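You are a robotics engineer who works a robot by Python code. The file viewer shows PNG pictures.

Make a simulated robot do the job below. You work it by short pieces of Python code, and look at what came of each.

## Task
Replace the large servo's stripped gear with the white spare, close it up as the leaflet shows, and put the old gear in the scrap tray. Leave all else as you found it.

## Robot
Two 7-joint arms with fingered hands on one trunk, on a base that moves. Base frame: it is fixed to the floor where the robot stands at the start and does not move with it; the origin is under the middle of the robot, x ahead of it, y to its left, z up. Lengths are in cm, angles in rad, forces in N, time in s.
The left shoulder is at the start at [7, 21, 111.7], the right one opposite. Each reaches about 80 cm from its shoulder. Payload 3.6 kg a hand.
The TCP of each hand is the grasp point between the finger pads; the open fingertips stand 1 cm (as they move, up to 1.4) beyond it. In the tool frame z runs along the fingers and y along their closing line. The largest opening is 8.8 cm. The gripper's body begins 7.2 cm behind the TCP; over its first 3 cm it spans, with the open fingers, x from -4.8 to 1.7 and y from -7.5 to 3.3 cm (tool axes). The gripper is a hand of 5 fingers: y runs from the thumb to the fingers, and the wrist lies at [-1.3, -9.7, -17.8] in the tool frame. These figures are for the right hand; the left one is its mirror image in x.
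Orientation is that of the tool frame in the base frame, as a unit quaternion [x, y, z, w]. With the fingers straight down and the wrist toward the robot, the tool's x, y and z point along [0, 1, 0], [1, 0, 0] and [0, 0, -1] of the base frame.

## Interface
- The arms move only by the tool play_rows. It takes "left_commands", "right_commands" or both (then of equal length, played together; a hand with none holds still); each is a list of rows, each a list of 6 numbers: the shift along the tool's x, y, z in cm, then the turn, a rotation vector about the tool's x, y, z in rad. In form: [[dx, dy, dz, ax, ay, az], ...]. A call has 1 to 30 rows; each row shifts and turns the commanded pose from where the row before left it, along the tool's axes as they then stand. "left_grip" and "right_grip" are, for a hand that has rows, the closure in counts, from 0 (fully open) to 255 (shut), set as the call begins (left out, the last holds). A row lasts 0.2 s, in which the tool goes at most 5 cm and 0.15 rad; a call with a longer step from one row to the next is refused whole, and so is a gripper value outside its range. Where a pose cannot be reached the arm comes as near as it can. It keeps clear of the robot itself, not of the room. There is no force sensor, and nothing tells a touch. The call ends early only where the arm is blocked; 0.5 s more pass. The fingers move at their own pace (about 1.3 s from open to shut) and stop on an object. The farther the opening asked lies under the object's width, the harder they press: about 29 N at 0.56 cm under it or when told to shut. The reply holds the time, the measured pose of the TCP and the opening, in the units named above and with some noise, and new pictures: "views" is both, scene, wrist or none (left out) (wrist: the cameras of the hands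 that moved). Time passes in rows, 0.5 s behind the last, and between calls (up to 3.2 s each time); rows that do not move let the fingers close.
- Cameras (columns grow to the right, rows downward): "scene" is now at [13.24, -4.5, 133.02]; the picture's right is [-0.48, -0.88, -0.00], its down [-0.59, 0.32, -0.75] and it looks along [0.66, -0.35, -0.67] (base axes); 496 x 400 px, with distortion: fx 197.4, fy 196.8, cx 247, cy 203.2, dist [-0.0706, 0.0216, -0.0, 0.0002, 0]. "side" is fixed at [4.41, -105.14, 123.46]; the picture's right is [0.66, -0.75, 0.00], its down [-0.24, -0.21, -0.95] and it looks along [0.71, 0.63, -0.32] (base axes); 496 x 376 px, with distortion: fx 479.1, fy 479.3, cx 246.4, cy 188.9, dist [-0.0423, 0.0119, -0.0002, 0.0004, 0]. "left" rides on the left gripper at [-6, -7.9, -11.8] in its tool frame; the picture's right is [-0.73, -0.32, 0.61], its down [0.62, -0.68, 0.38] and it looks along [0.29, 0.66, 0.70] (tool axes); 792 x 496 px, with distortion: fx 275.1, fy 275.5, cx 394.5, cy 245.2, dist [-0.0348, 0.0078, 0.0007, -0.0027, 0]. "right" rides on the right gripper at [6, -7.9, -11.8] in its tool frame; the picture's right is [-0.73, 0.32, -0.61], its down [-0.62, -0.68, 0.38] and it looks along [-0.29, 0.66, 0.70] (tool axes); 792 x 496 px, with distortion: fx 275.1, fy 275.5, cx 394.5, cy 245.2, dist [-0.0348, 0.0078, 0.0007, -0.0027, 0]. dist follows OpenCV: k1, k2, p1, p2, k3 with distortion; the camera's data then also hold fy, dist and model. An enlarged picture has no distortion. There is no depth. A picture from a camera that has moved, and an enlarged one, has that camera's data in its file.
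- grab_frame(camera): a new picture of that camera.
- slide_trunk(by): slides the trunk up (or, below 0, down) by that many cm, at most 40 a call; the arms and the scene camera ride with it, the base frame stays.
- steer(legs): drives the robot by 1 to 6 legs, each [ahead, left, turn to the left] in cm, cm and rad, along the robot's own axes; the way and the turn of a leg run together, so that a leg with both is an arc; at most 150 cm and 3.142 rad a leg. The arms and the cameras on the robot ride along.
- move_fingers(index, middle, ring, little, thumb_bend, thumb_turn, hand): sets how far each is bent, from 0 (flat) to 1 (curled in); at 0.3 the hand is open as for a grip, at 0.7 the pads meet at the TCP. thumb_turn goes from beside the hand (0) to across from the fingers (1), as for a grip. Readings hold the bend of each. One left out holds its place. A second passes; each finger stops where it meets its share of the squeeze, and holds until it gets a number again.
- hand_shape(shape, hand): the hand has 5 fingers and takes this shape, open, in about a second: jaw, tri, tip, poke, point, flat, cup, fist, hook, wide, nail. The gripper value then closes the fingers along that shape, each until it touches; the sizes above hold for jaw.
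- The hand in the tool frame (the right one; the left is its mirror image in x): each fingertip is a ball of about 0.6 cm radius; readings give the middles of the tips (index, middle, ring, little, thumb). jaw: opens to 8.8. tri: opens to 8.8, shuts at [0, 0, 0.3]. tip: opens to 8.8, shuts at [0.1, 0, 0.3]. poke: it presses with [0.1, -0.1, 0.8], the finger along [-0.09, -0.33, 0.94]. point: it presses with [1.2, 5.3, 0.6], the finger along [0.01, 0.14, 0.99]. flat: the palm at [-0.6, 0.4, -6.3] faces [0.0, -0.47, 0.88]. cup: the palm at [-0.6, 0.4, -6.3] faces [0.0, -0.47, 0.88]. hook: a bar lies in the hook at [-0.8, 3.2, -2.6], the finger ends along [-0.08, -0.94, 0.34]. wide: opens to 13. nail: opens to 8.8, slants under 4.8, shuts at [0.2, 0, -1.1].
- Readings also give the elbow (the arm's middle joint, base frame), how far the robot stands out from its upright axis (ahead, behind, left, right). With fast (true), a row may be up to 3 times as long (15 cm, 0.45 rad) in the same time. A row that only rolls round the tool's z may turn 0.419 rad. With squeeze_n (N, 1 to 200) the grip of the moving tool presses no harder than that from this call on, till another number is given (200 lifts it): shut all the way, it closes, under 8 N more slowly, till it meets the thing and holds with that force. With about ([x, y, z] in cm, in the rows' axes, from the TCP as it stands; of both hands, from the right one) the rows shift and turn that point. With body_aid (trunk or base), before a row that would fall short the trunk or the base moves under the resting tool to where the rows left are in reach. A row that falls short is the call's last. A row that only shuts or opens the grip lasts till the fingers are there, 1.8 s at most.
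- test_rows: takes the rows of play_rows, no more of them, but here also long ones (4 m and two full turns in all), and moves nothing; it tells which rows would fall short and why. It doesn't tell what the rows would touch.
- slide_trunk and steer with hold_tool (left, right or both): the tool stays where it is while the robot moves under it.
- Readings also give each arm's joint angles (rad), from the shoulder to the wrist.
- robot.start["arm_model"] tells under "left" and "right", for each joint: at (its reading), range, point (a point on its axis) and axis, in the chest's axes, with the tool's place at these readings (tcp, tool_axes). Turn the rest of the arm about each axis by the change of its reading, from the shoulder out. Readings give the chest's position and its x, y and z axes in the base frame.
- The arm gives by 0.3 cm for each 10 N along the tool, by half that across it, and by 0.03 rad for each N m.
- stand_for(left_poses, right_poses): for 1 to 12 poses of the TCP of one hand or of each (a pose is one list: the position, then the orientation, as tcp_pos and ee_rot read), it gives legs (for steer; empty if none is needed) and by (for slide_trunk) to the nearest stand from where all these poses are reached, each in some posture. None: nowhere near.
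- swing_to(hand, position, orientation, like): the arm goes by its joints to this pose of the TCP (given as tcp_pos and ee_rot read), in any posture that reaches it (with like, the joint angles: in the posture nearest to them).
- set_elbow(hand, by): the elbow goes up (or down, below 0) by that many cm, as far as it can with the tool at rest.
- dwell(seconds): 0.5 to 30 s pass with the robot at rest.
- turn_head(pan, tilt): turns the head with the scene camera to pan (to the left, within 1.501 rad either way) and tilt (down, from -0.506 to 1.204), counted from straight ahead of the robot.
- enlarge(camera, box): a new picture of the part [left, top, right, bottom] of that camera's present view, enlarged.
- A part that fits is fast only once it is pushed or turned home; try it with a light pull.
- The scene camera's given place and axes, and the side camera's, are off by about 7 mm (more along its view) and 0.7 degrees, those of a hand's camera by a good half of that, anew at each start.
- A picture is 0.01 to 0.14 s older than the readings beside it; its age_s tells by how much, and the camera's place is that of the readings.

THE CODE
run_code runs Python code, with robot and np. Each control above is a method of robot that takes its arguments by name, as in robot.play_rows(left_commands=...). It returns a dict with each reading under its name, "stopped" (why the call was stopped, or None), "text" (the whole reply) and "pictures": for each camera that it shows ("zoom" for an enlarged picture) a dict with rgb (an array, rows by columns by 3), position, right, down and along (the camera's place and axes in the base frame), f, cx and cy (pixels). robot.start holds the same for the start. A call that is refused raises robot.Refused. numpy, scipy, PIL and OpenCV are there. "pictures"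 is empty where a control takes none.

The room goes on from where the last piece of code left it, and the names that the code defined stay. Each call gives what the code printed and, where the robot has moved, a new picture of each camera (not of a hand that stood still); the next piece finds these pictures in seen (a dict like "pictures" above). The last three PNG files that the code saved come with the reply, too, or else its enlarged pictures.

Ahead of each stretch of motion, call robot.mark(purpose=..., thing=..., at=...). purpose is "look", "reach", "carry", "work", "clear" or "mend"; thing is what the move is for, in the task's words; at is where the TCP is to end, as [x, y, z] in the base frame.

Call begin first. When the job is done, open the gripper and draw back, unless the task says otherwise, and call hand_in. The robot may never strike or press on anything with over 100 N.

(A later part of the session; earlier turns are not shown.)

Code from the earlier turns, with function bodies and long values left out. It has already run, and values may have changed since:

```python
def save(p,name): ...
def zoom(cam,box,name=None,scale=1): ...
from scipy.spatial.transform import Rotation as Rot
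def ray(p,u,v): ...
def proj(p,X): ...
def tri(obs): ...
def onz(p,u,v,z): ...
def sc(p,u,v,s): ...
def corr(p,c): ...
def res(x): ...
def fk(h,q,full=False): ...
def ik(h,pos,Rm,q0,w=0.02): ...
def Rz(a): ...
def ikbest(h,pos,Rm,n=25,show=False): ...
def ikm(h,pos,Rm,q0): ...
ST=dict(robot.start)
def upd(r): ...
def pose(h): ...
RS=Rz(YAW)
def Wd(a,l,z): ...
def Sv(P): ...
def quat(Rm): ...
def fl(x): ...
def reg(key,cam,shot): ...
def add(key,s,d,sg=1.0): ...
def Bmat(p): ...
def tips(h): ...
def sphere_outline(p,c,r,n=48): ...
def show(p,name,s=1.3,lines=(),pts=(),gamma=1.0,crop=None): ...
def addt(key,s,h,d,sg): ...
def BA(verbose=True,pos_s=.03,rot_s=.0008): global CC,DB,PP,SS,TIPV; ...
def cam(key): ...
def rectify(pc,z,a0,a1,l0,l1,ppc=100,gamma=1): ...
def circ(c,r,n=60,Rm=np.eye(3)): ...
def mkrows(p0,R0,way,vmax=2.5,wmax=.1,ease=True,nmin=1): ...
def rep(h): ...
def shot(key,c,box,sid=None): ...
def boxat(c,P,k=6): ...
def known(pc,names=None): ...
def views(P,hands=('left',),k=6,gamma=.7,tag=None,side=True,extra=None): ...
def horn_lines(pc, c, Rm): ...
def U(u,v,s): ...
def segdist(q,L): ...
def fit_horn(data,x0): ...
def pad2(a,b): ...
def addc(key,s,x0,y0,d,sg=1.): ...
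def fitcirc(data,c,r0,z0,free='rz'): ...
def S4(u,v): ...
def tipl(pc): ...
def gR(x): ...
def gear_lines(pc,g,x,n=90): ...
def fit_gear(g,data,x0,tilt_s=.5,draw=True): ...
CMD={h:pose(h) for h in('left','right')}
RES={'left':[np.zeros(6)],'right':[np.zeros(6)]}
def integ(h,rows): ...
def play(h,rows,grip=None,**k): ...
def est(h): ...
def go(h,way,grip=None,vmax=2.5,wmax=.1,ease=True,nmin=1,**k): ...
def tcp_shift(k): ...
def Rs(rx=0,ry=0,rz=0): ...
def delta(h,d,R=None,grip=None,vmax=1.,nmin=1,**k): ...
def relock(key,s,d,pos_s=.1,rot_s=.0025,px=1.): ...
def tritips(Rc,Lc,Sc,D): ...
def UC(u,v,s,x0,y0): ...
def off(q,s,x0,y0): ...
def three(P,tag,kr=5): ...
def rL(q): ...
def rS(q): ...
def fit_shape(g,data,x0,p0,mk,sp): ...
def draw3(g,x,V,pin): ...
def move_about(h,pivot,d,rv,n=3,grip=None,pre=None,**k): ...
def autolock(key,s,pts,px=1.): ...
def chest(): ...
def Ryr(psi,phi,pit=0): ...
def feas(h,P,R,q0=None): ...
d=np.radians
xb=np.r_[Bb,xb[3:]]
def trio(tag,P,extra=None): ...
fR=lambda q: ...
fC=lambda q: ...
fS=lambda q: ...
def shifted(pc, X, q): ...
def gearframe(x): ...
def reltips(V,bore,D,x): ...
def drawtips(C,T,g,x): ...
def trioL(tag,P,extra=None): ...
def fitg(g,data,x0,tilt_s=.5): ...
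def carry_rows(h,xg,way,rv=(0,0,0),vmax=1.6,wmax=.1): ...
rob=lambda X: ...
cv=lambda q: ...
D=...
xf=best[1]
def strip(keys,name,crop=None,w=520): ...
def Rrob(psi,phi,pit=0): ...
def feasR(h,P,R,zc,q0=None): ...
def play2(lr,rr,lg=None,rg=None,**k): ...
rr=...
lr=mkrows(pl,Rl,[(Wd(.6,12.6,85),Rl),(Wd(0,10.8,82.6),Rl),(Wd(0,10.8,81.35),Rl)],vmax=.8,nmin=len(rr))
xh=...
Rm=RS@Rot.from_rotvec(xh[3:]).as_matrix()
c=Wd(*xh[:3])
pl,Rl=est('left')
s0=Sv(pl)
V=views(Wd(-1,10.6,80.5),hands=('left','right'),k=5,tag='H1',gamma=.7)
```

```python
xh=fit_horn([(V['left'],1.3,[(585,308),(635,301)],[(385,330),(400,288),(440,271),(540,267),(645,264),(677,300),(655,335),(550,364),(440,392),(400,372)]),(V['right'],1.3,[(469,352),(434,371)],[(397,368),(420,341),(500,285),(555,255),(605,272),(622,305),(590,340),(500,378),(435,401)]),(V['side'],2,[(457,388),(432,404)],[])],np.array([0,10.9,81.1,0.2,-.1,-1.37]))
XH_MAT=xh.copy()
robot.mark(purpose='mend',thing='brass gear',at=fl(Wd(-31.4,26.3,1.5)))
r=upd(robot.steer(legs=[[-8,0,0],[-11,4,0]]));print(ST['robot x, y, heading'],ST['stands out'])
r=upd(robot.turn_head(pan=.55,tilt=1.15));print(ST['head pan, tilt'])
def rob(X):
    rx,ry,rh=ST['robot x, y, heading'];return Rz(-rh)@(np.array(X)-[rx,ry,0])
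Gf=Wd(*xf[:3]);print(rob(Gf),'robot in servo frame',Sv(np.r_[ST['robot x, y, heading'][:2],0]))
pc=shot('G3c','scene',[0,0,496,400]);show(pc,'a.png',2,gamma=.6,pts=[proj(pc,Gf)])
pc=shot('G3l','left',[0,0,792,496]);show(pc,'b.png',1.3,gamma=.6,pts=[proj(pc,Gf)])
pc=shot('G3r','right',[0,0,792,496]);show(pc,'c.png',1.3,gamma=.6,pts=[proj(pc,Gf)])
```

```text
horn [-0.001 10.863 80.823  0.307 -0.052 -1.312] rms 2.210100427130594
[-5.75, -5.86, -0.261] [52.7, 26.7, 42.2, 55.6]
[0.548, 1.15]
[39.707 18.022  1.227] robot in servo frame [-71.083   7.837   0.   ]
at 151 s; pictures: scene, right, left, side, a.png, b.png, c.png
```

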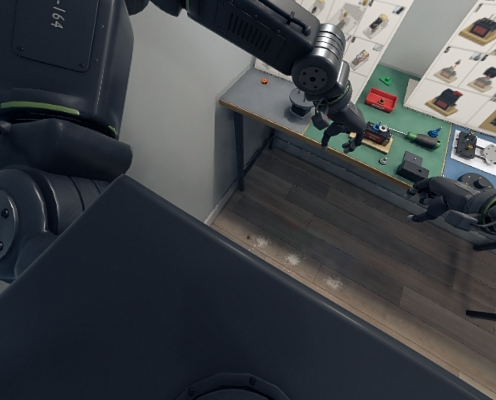

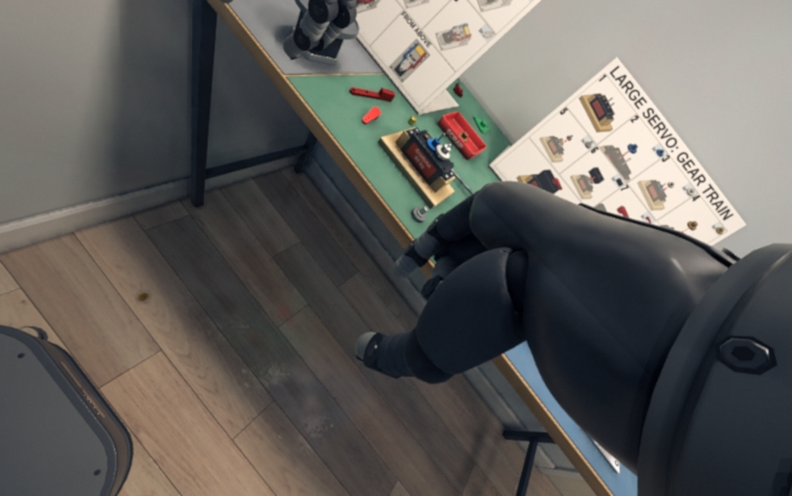

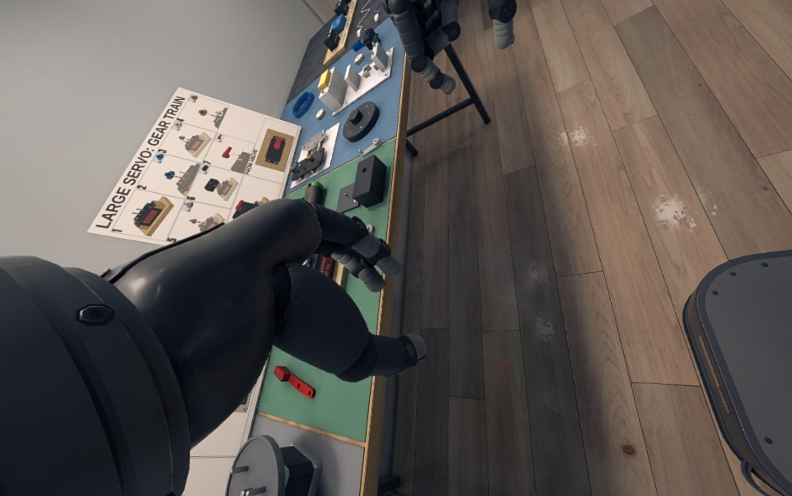

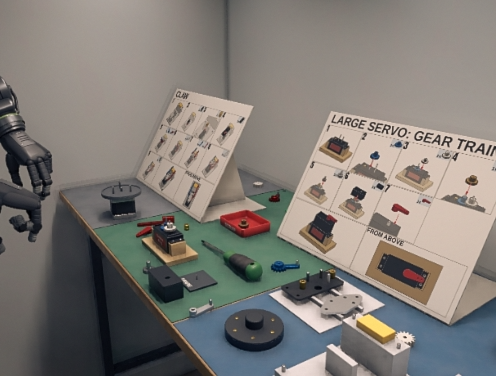

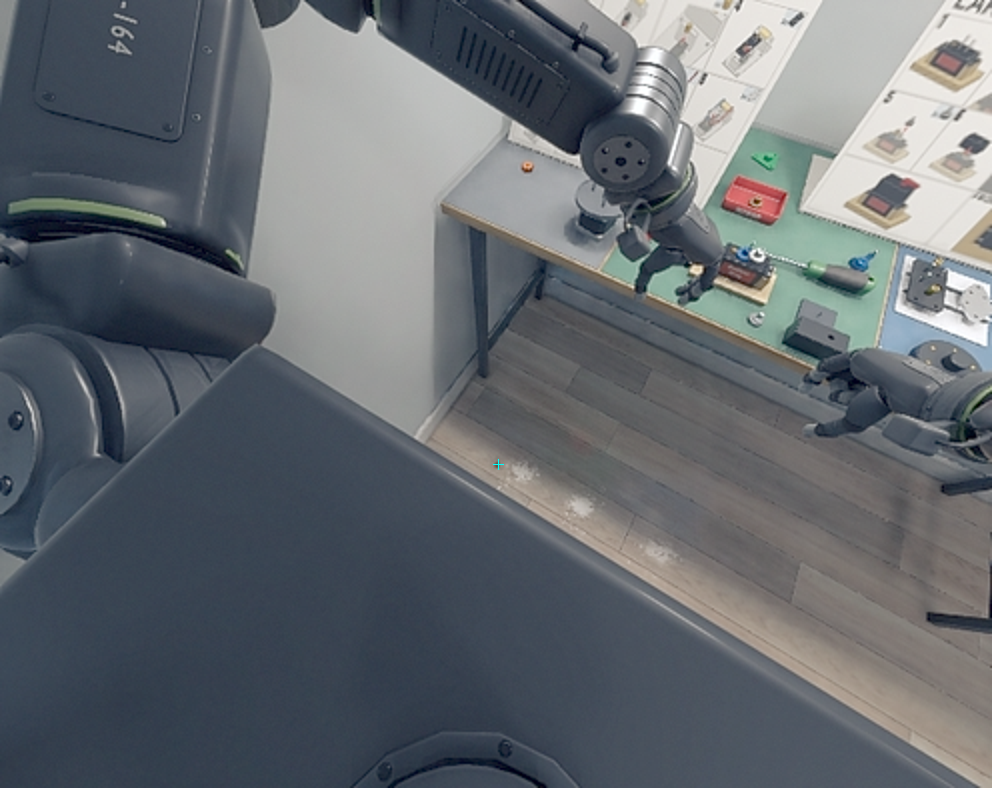

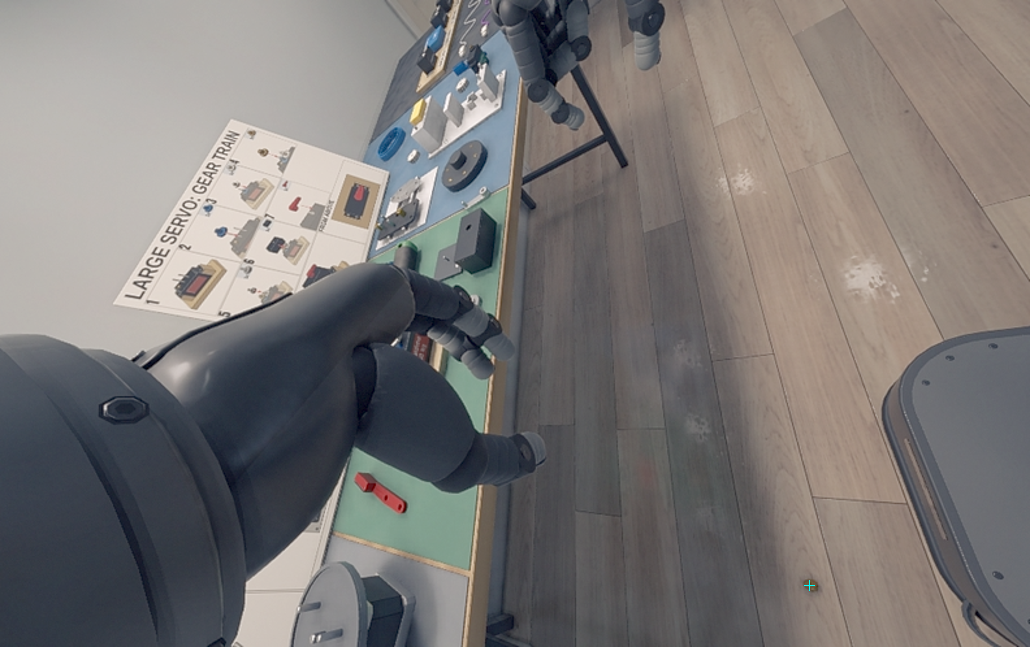

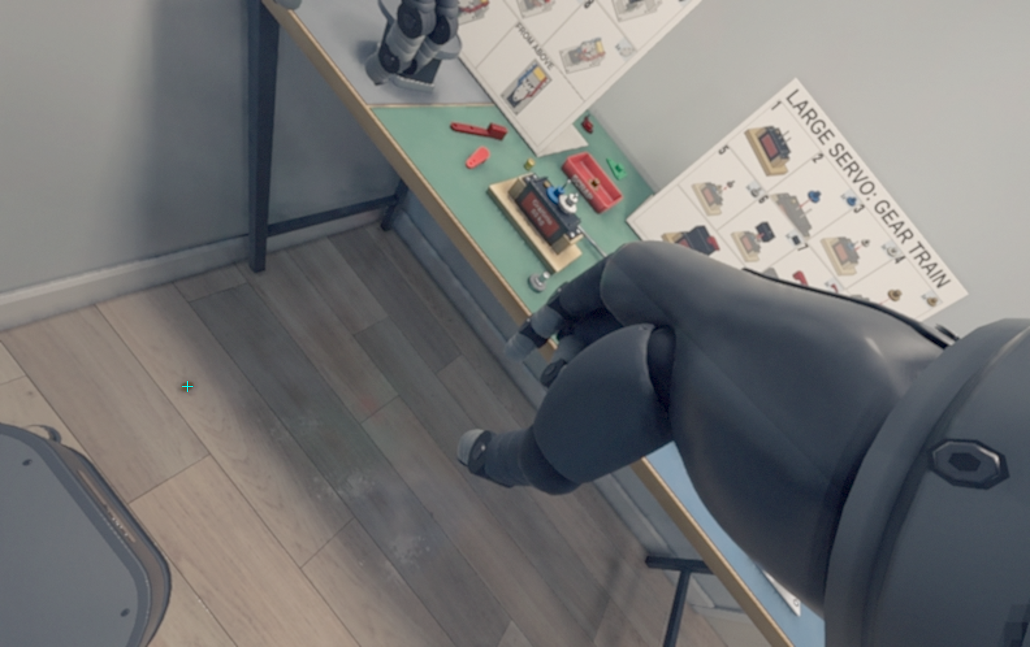

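```python
r=upd(robot.slide_trunk(by=-40));r=upd(robot.slide_trunk(by=-22.5))
def resync(h): CMD[h]=pose(h);RES[h]=[np.zeros(6)]
for h in('left','right'): resync(h);rep(h)
print(ST['chest position'],ST['trunk travel left (down, up)'],ST['stands out'])
o={}
for c,n,s in (('scene','a.png',5),('left','b.png',3),('right','c.png',3)):
    o[c]=pc=shot('G4'+c,c,boxat(c,Gf,6));u,v=proj(pc,Gf);w=80 if c=='scene' else 150
    x0,y0=int(max(0,u-w)),int(max(0,v-w*.75));print(c,'crop',x0,y0,Sv(pc['position']))
    show(pc,n,s,gamma=.6,crop=(x0,y0,x0+2*w,y0+1.5*w))
```

```text
left t 159.3 tcp [-23.758   9.176  31.57 ] rot [ 0.003 -0.003 -1.044] w 3.61 q [2.03, 0.553, -2.11, 1.967, 1.6, -0.552, 0.368]
   tips [[-0.82, 2.53, 0.27], [0.72, 2.45, 0.37], [2.15, -0.63, -4.62], [2.91, -0.74, -5.16], [0.03, -2.39, 0.34]] [0.53, 0.54, 0.95, 0.96, 0.54, 1.0]
   tipsS [[-23.19, 6.58, 31.3], [-21.9, 7.42, 31.2], [-24.93, 11.26, 31.23]]
right t 159.3 tcp [-28.933 -10.082  30.54 ] rot [0.089 0.018 0.346] w 3.57 q [1.58, 1.26, -1.62, 2.407, 1.084, -1.056, 0.962]
   tips [[0.06, 2.43, 0.31], [-0.65, -0.33, -3.95], [-2.08, -0.56, -4.66], [-3.11, -0.57, -5.18], [0.0, -2.53, 0.25]] [0.53, 0.93, 0.95, 0.96, 0.54, 1.0]
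   tipsS [[-26.68, -9.17, 30.23], [-28.89, -11.14, 34.42], [-31.32, -10.92, 30.3]]
[-5.63, -5.84, 49.28] [-2.7, 91.3] [52.8, 26.7, 42.2, 55.6]
scene crop 169 139 [-60.212  10.698  66.776]
left crop 257 681 [-33.502  12.672  43.565]
right crop 239 136 [-37.47   -8.117  42.188]
at 159 s; pictures: scene, right, left, side, a.png, b.png, c.png
```

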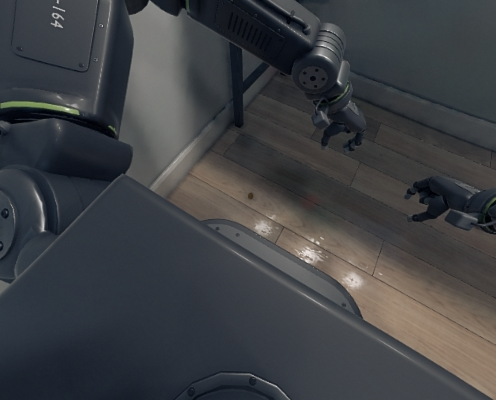

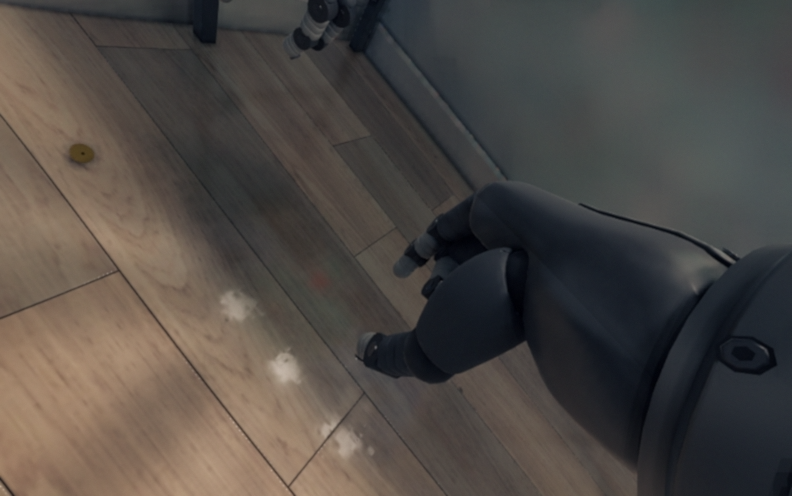

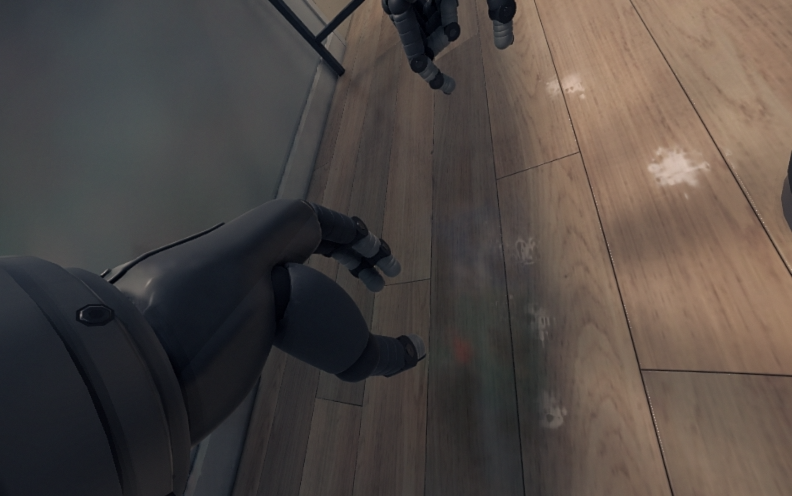

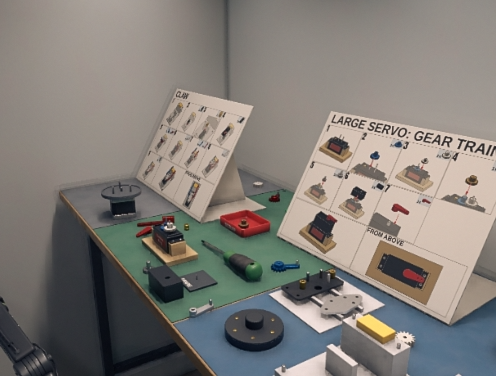

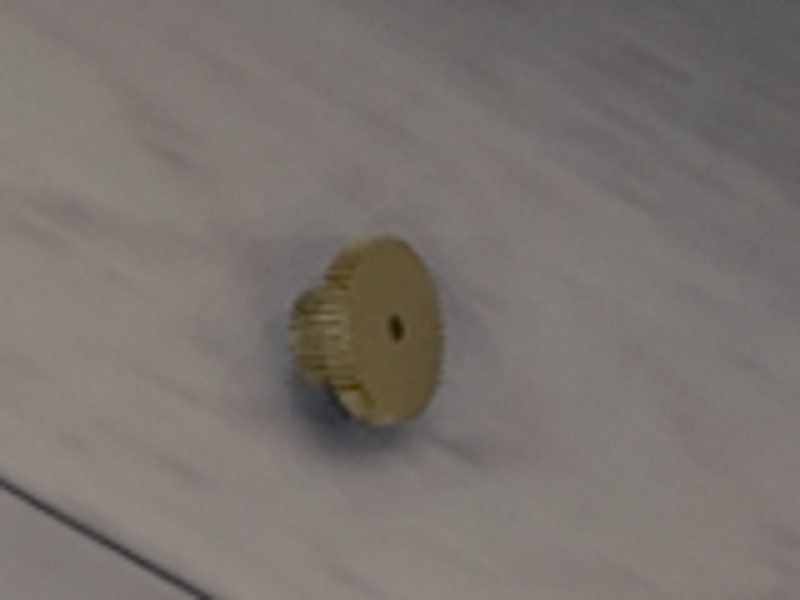

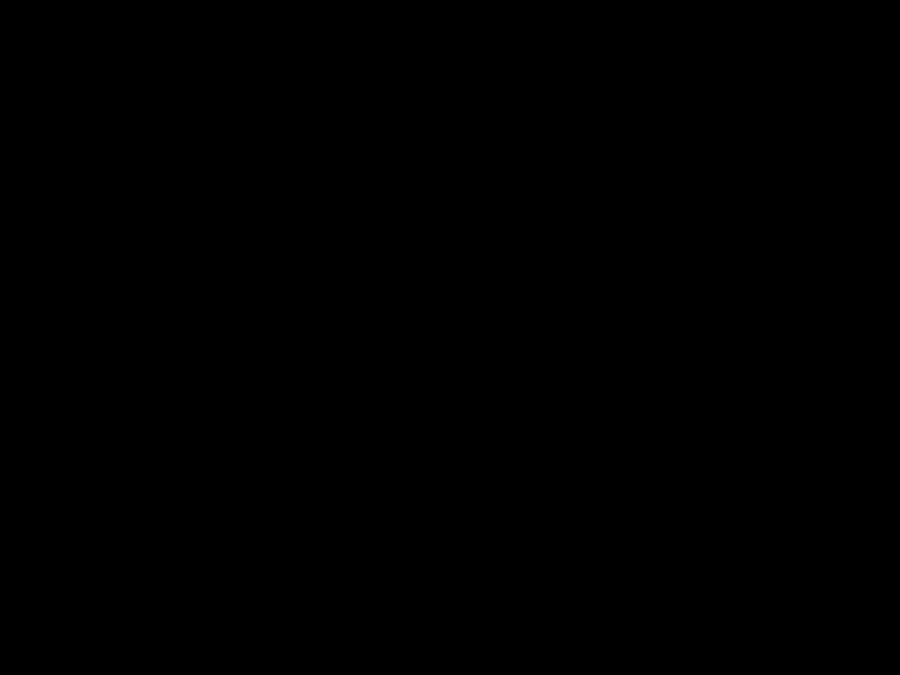

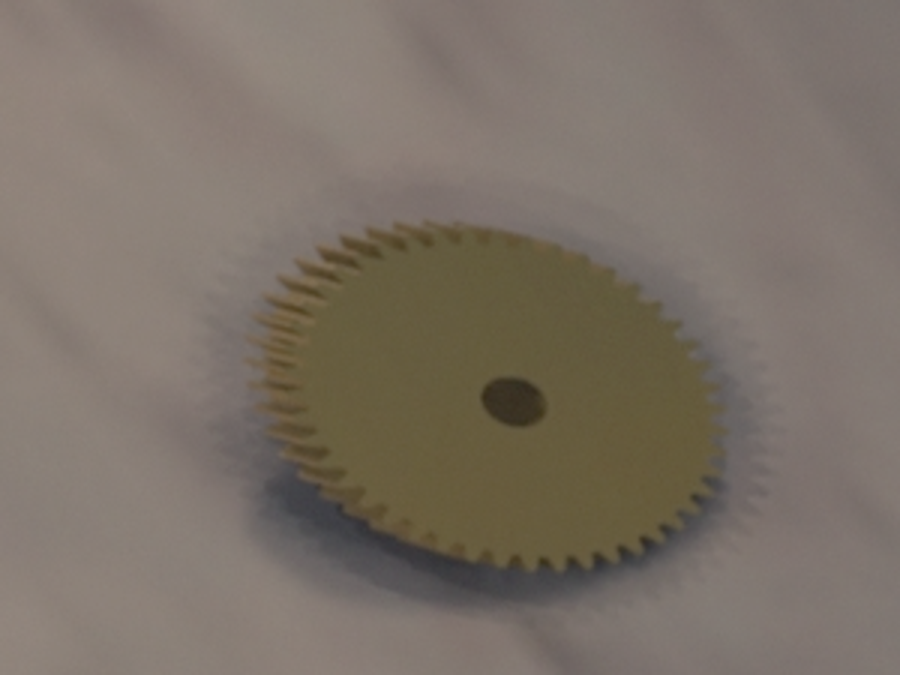

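```python
cC=lambda q:UC(*q,5,169,139);cR=lambda q:UC(*q,3,239,136);cL=lambda q:UC(*q,5,640,220)
data=[(o['scene'],cC,{'b':(396,328),'wb':[(388,236),(420,258),(440,305),(444,350),(436,395),(415,420),(395,424)],'wt':[(355,241),(332,264),(335,395),(355,418)],'top':[(303,293),(289,320),(293,355),(312,384)]},{},.3,.7),
 (o['right'],cR,{'b':(514,402),'wb':[(585,253),(640,288),(700,345),(727,415),(720,470),(685,525),(620,560),(540,572),(470,560),(400,530)],'wt':[(400,222),(342,238),(278,278),(248,335),(256,405),(298,478)]},{},.2,1.5),
 (cam('G1l'),cL,D,{},.5,1.)]
xf,C=fitg('brass',data,xf,tilt_s=50)
ax=RS.T@gR(xf)[:,2];AZ=np.arctan2(ax[1],ax[0]);print('az',np.degrees(AZ),'el',np.degrees(np.arcsin(ax[2])))
show(C[0],'a.png',5,gamma=.6,crop=(169,139,329,259),lines=gear_lines(C[0],'brass',xf).values());show(C[1],'b.png',3,gamma=.6,crop=(239,136,539,361),lines=gear_lines(C[1],'brass',xf).values())
Cf=xf[:3]+.2*ax
RP=Ryr(AZ-np.pi/2,d(5))
rows=mkrows(*est('right'),[(Wd(-29.5,2,15),RP),(Wd(-31,19,8),RP),(Wd(Cf[0],Cf[1]-.2,4.2),RP)],vmax=3.5)
t=robot.test_rows(right_commands=rows+[[0,0,2.6,0,0,0]]);print(len(rows),t['text'][:600])
```

```text
brass bottom [-31.397  26.246   0.319] tilt [-1.988 -0.72 ] rms 0.42 sd [0.183 0.206 0.28  0.013 0.03 ] 
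 cam shifts [[0.05, 0.02, 0.03], [-0.08, -0.01, -0.04], [0.37, 0.03, 0.18]]
az 109.90503771422267 el -31.141173215515924
18 every row is in reach
right fingertips at the last pose, as now bent (base frame): [[39.8, 1.7, 1.3], [37.2, 0.5, 5.4], [37.0, -1.0, 6.1], [37.1, -2.1, 6.5], [34.9, 1.3, 1.3]]
at 159 s; pictures: scene, side, a.png, b.png
```

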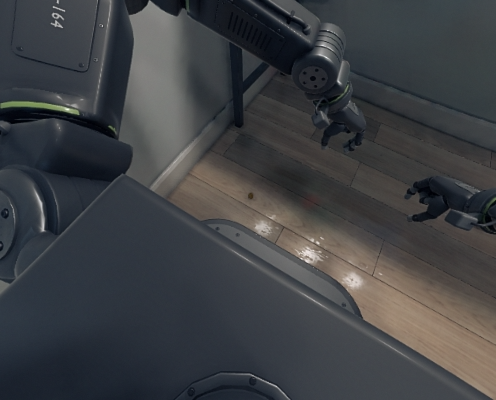

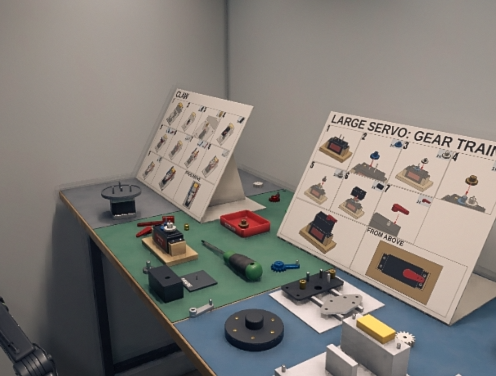

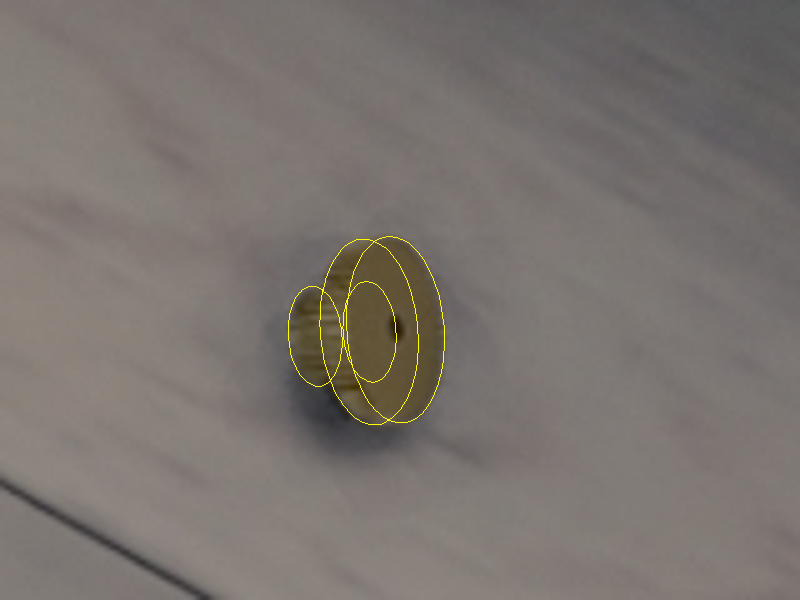

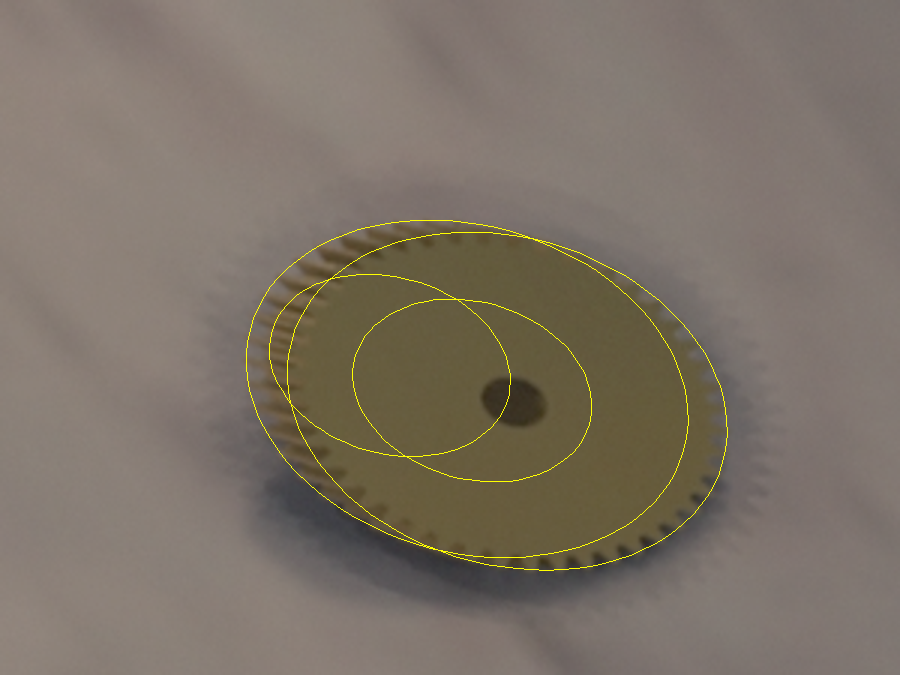

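```python
Xs=[Sv(onz(o['scene'],*cC((396,328)),1.227)),Sv(onz(o['right'],*cR((514,402)),1.227))];print(Xs)
xf[:3]=np.mean(Xs,0);Cf=xf[:3]+.2*ax;print(Cf)
rows=mkrows(*est('right'),[(Wd(-29.5,2,15),RP),(Wd(-31,19,8),RP),(Wd(Cf[0],Cf[1]-.2,4.0),RP)],vmax=3.5)
robot.mark(purpose='mend',thing='brass gear',at=fl(Wd(Cf[0],Cf[1],1.5)))
r=play('right',rows)
print(ST['chest position'],Sv(np.array(ST['right_elbow'])))
Gf=Wd(*xf[:3])
Rc=shot('G5r','right',boxat('right',Gf+[0,0,1],5));show(Rc,'a.png',1.3,gamma=.6,lines=gear_lines(Rc,'brass',xf).values())
Cc=shot('G5c','scene',boxat('scene',Gf,4));show(Cc,'b.png',2,gamma=.6,pts=[proj(Cc,Gf)])
```

```text
[array([-31.837,  26.027,   1.227]), array([-31.445,  25.556,   1.227])]
[-31.699  25.953   1.124]
right t 163.9 tcp [-31.654  25.695   3.83 ] rot [0.09  0.015 0.347] w 3.57 q [0.874, -0.056, -1.752, 1.415, 0.239, -1.155, 1.501]
   tips [[0.06, 2.43, 0.31], [-0.65, -0.33, -3.95], [-2.08, -0.56, -4.66], [-3.11, -0.57, -5.18], [0.0, -2.53, 0.25]] [0.53, 0.93, 0.95, 0.96, 0.54, 1.0]
   tipsS [[-29.4, 26.6, 3.53], [-31.63, 24.64, 7.7], [-34.04, 24.86, 3.58]]
   meas-cmd [ 0.047 -0.057 -0.169  0.003  0.    -0.   ] mean [ 0.024 -0.028 -0.085  0.002  0.    -0.   ]
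[-5.62, -5.72, 49.14] [-40.8    -8.445  29.14 ]
at 164 s; pictures: scene, right, side, a.png, b.png
```

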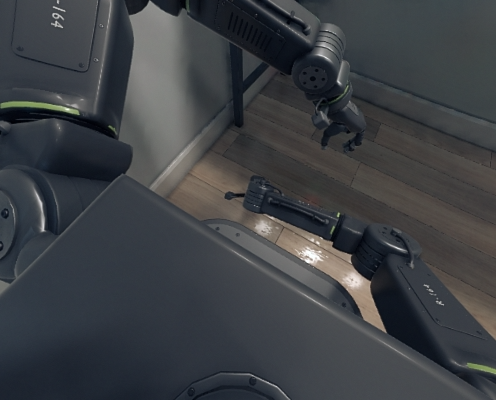

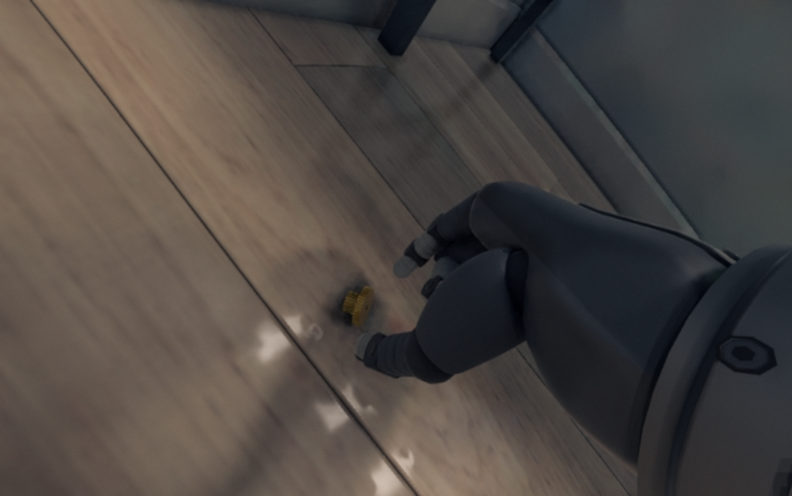

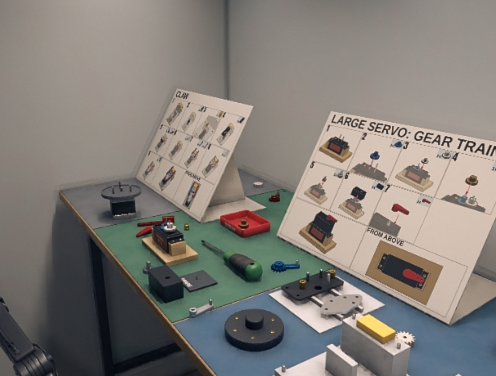

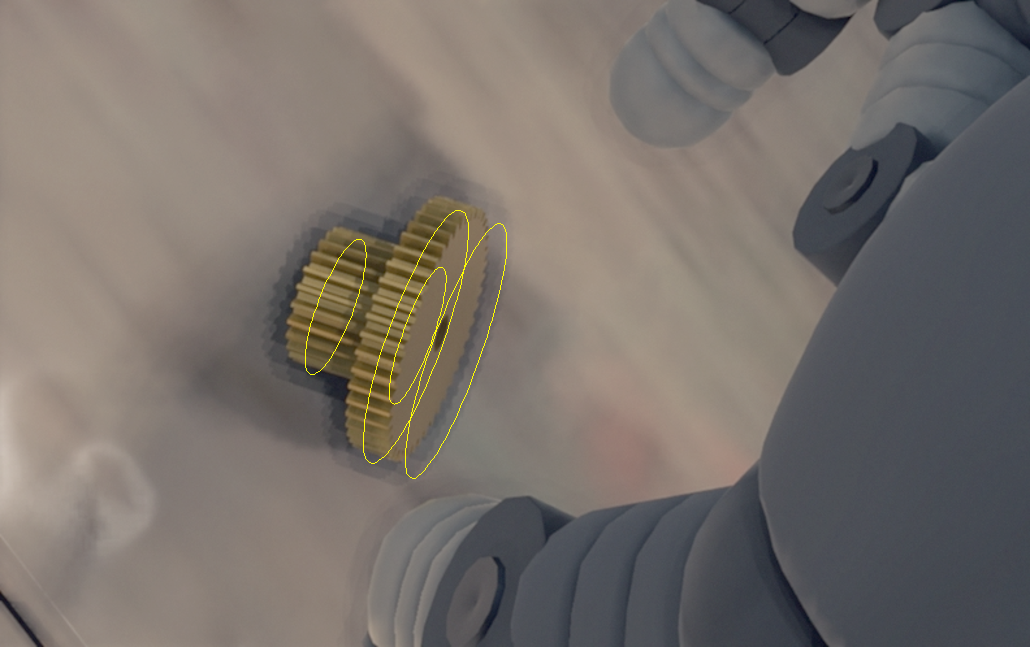

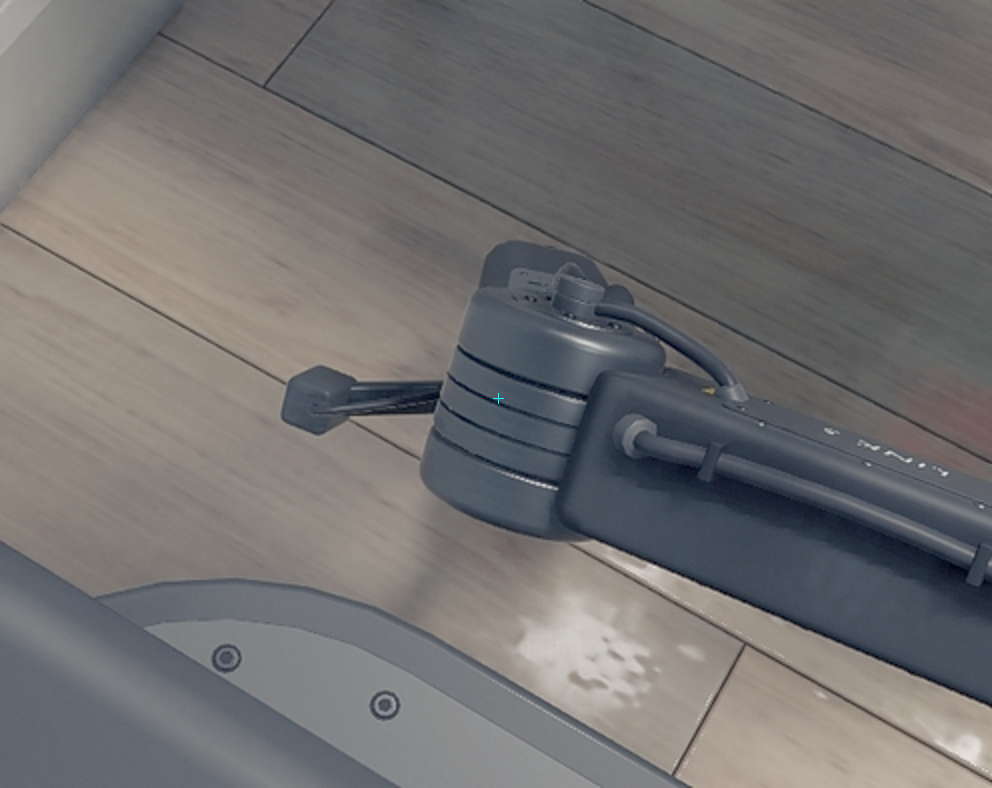

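```python
def tip_from_px(h,pc,q,i,conv=fR):
    # ball centre: on the ray through q, at the range that the finger readings give
    cam_t=np.array([6. if h=='right' else -6.,-7.9,-11.8]);rng=np.linalg.norm(np.array(ST[h+'_fingertips'][i])-cam_t)
    o_,dv=ray(pc,*conv(q));return o_+dv/np.linalg.norm(dv)*rng
D5={'b':(441,333),'wb':[(483,210),(487,235),(478,290),(455,365),(425,430),(400,462),(392,458),(455,225),(430,270),(405,335),(392,400)],'wt':[(437,197),(415,218),(393,255),(372,300),(355,355),(346,410),(348,440),(358,450)],'top':[(330,228),(312,250),(295,290),(286,330),(291,360)]}
x7,C=fitg('brass',[(Rc,fR,D5,{},.001,1.)],xf,tilt_s=50)
a7=RS.T@gR(x7)[:,2];print('az',np.degrees(np.arctan2(a7[1],a7[0])),'el',np.degrees(np.arcsin(a7[2])))
print('on floor',Sv(onz(Rc,*fR((441,333)),1.227)))
Ti=tip_from_px('right',Rc,(673,83),0);Tt=tip_from_px('right',Rc,(458,585),4)
for T_ in (Ti,Tt): print(Sv(T_),(Sv(T_)-x7[:3])@gearframe(x7))
print(Sv(tips('right'))[[0,4]])
show(Rc,'a.png',1.3,gamma=.6,lines=list(gear_lines(Rc,'brass',x7).values())+[sphere_outline(Rc,Ti,.57),sphere_outline(Rc,Tt,.68)])
# the same single-camera method on the earlier pick, where three cameras gave the truth
P2=cam('P2right')
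x2,_=fitg('brass',[(P2,fR,{'b':(509,336),'wb':[(549,224),(590,230),(630,258),(497,233),(447,261),(398,311),(376,372),(385,420),(640,340),(610,395),(550,440),(480,460)],'wt':[(663,330),(655,385),(620,440),(560,480),(490,491),(445,480)]},{},.001,1.)],xb,tilt_s=50)
for q,t_ in (((602,151),[0.06,2.2,.33]),((412,596),[.02,-2.33,.23])):
    o_,dv=ray(P2,*fR(q));T_=o_+dv/np.linalg.norm(dv)*np.linalg.norm(np.array(t_)-[6,-7.9,-11.8]);print((Sv(T_)-x2[:3])@gearframe(xb))
print('truth index [0.194 2.24 -0.033] thumb [0.131 -2.31 0.053]')
```

```text
brass bottom [-31.691  26.023   1.229] tilt [-1.987 -0.773] rms 1.11 sd [0.04  0.009 0.069 0.007 0.012] 
 cam shifts [[0.0, -0.0, -0.0]]
az 111.26681109597348 el -32.1676798612234
on floor [-31.681  26.013   1.227]
[-29.079  26.469   2.963] [-1.373 -2.596  1.185]
[-33.959  24.732   2.948] [-1.237  2.582  1.252]
[[-29.399  26.605   3.529]
 [-34.041  24.855   3.579]]
brass bottom [-9.102 13.367 81.131] tilt [-1.03   1.882] rms 1.29 sd [0.005 0.041 0.057 0.023 0.016] 
 cam shifts [[0.0, -0.0, -0.0]]
[ 0.632  2.62  -0.319]
[ 0.588 -2.055 -0.295]
truth index [0.194 2.24 -0.033] thumb [0.131 -2.31 0.053]
at 164 s; pictures: a.png
```

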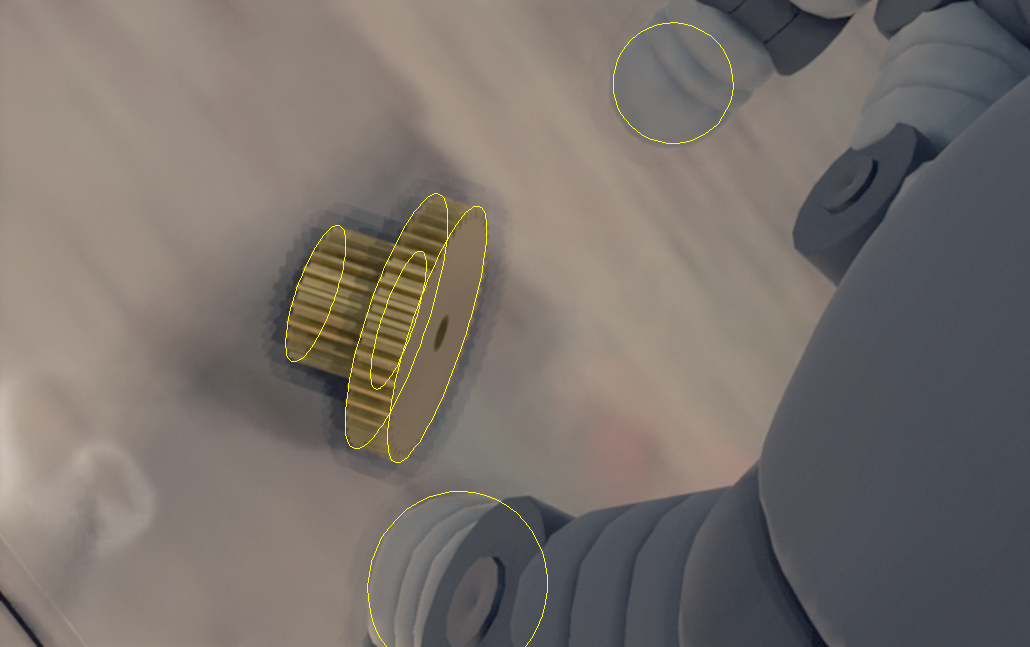

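```python
pm,Rm_=pose('right');CAMT={'right':Rm_.T@(Rc['position']-pm)};print(CAMT)
def tip_from_px(h,pc,q,i,conv=fR,t_=None):
    rng=np.linalg.norm(np.array(ST[h+'_fingertips'][i] if t_ is None else t_)-CAMT[h])
    o_,dv=ray(pc,*conv(q));return o_+dv/np.linalg.norm(dv)*rng
for q,t_ in (((602,151),[0.06,2.2,.33]),((412,596),[.02,-2.33,.23])):
    print('test',(Sv(tip_from_px('right',P2,q,0,t_=t_))-x2[:3])@gearframe(xb))
Ti=tip_from_px('right',Rc,(673,83),0);Tt=tip_from_px('right',Rc,(458,585),4)
for T_ in (Ti,Tt): print(Sv(T_),(Sv(T_)-x7[:3])@gearframe(x7))
mid=(Sv(Ti)+Sv(Tt))/2;tgt=x7[:3]+gearframe(x7)@[.2,0,0];print('move',tgt-mid)
```

```text
{'right': array([  6.015,  -7.493, -11.236])}
test [ 0.21   2.239 -0.019]
test [ 0.123 -2.28   0.036]
[-29.507  26.52    3.439] [-1.455 -2.216  1.696]
[-34.231  24.862   3.478] [-1.334  2.787  1.819]
move [ 0.116  0.49  -2.336]
at 164 s; pictures: none, as the robot has not moved
```

```python
r=delta('right',(.116,.50,-2.33),grip=162,vmax=.6)
Gf=Wd(*x7[:3]);Rc=shot('G6r','right',boxat('right',Gf+[0,0,.3],5));show(Rc,'a.png',1.3,gamma=.6)
```

```text
right t 165.6 tcp [-31.437  26.076   1.66 ] rot [0.09  0.015 0.347] w 3.13 q [0.803, -0.082, -1.717, 1.312, 0.185, -1.098, 1.459]
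   tips [[-0.05, 2.13, 0.29], [-0.67, -0.29, -3.94], [-2.08, -0.56, -4.66], [-3.0, -0.6, -5.18], [-0.01, -2.31, 0.36]] [0.55, 0.93, 0.95, 0.97, 0.56, 1.0]
   tipsS [[-29.43, 26.78, 1.37], [-31.36, 25.01, 5.52], [-33.62, 25.31, 1.3]]
   meas-cmd [ 0.148 -0.172 -0.008  0.003  0.    -0.   ] mean [ 0.065 -0.076 -0.059  0.002  0.    -0.   ]
at 166 s; pictures: scene, right, side, a.png
```

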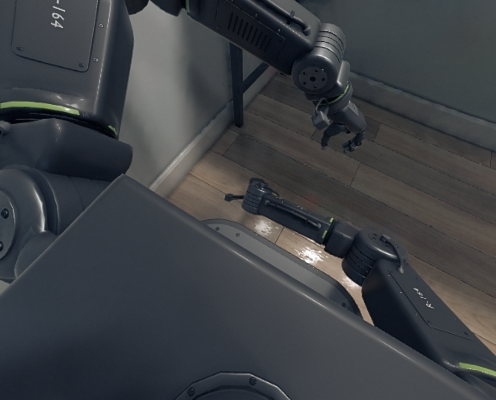

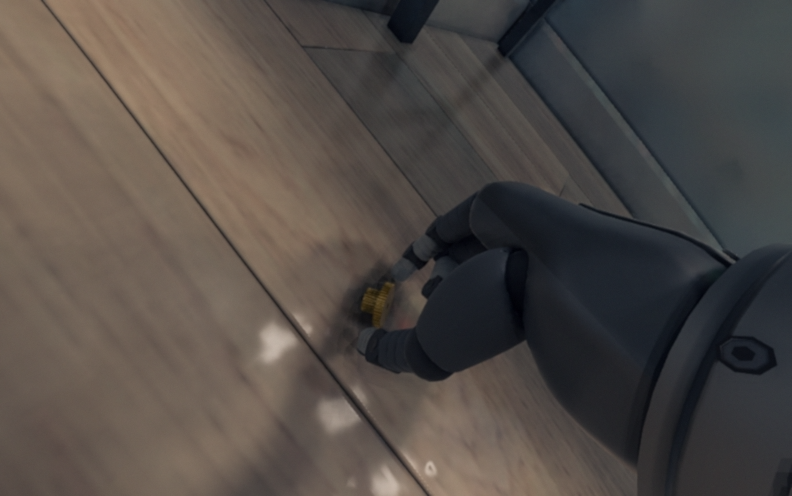

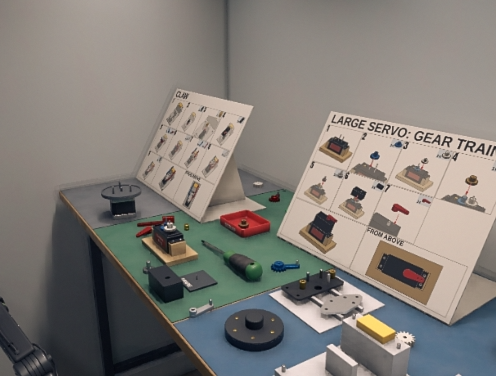

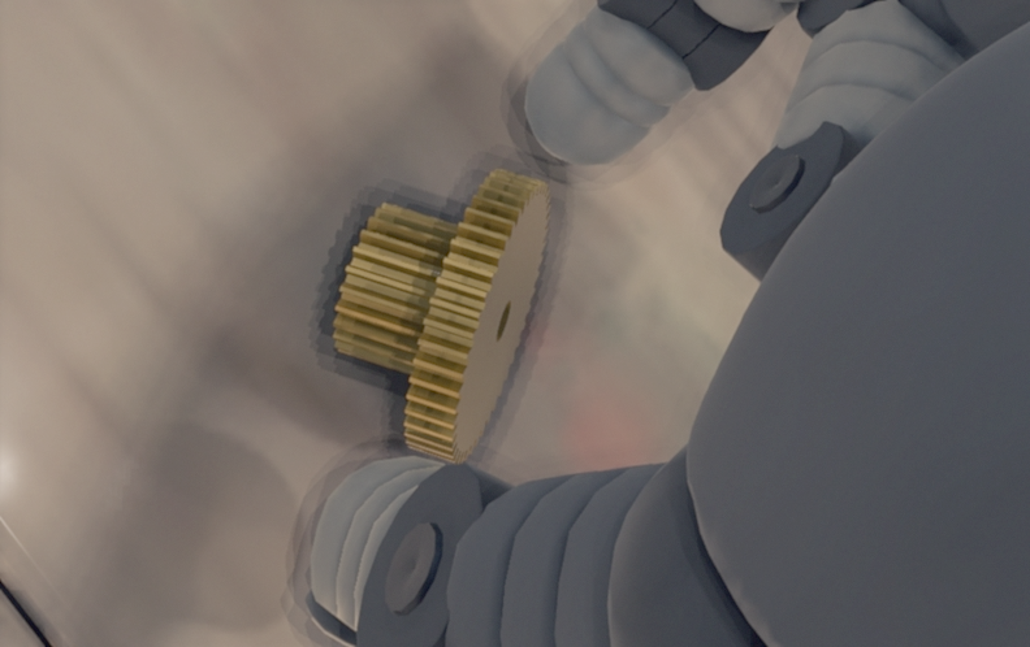

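```python
D6={'b':(503,320),'wb':[(544,181),(550,205),(543,260),(522,335),(495,405),(470,452),(459,462),(520,215),(495,275),(472,345),(457,410)],'wt':[(497,170),(475,198),(452,240),(430,300),(412,365),(405,415),(406,442)],'top':[(385,204),(365,228),(346,268),(334,315),(336,350)]}
x8,C=fitg('brass',[(Rc,fR,D6,{},.001,1.)],x7,tilt_s=50)
a8=RS.T@gR(x8)[:,2];print('az',np.degrees(np.arctan2(a8[1],a8[0])),'el',np.degrees(np.arcsin(a8[2])))
Ti=tip_from_px('right',Rc,(589,101),0);Tt=tip_from_px('right',Rc,(401,546),4)
for T_ in (Ti,Tt): print(Sv(T_),(Sv(T_)-x8[:3])@gearframe(x8))
mid=(Sv(Ti)+Sv(Tt))/2;tgt=x8[:3]+gearframe(x8)@[.2,0,0];print('move',tgt-mid)
show(Rc,'a.png',1.3,gamma=.6,lines=list(gear_lines(Rc,'brass',x8).values())+[sphere_outline(Rc,Ti,.57),sphere_outline(Rc,Tt,.68)])
```

```text
brass bottom [-31.606  26.046   1.28 ] tilt [-2.004 -0.736] rms 0.97 sd [0.049 0.012 0.072 0.006 0.013] 
 cam shifts [[0.0, 0.0, -0.0]]
az 110.16797853354171 el -32.303440428935986
[-29.41   26.92    1.315] [ 0.035 -2.363  0.063]
[-33.588  25.396   1.288] [0.058 2.084 0.045]
move [-0.165  0.047 -0.128]
at 166 s; pictures: a.png
```

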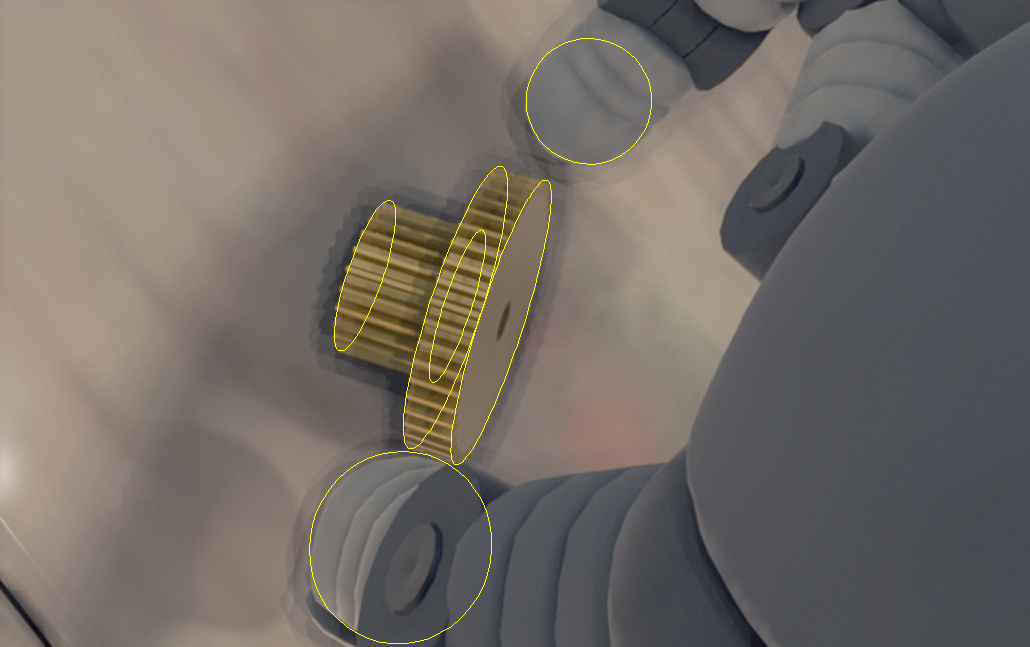

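```python
r=delta('right',(-.175,.075,-.135),vmax=.2,nmin=2)
Rc=shot('G7r','right',boxat('right',Gf+[0,0,.3],5));show(Rc,'a.png',1.3,gamma=.6)
```

```text
right t 166.3 tcp [-31.538  26.256   1.38 ] rot [0.09  0.015 0.347] w 3.13 q [0.799, -0.084, -1.719, 1.309, 0.18, -1.096, 1.461]
   tips [[-0.05, 2.13, 0.29], [-0.67, -0.29, -3.94], [-2.08, -0.56, -4.66], [-3.0, -0.6, -5.18], [-0.01, -2.31, 0.36]] [0.55, 0.93, 0.95, 0.97, 0.56, 1.0]
   tipsS [[-29.53, 26.96, 1.09], [-31.47, 25.19, 5.24], [-33.72, 25.49, 1.02]]
   meas-cmd [ 0.222 -0.067 -0.153  0.003  0.    -0.   ] mean [ 0.104 -0.074 -0.083  0.003  0.    -0.   ]
at 166 s; pictures: scene, side, a.png
```

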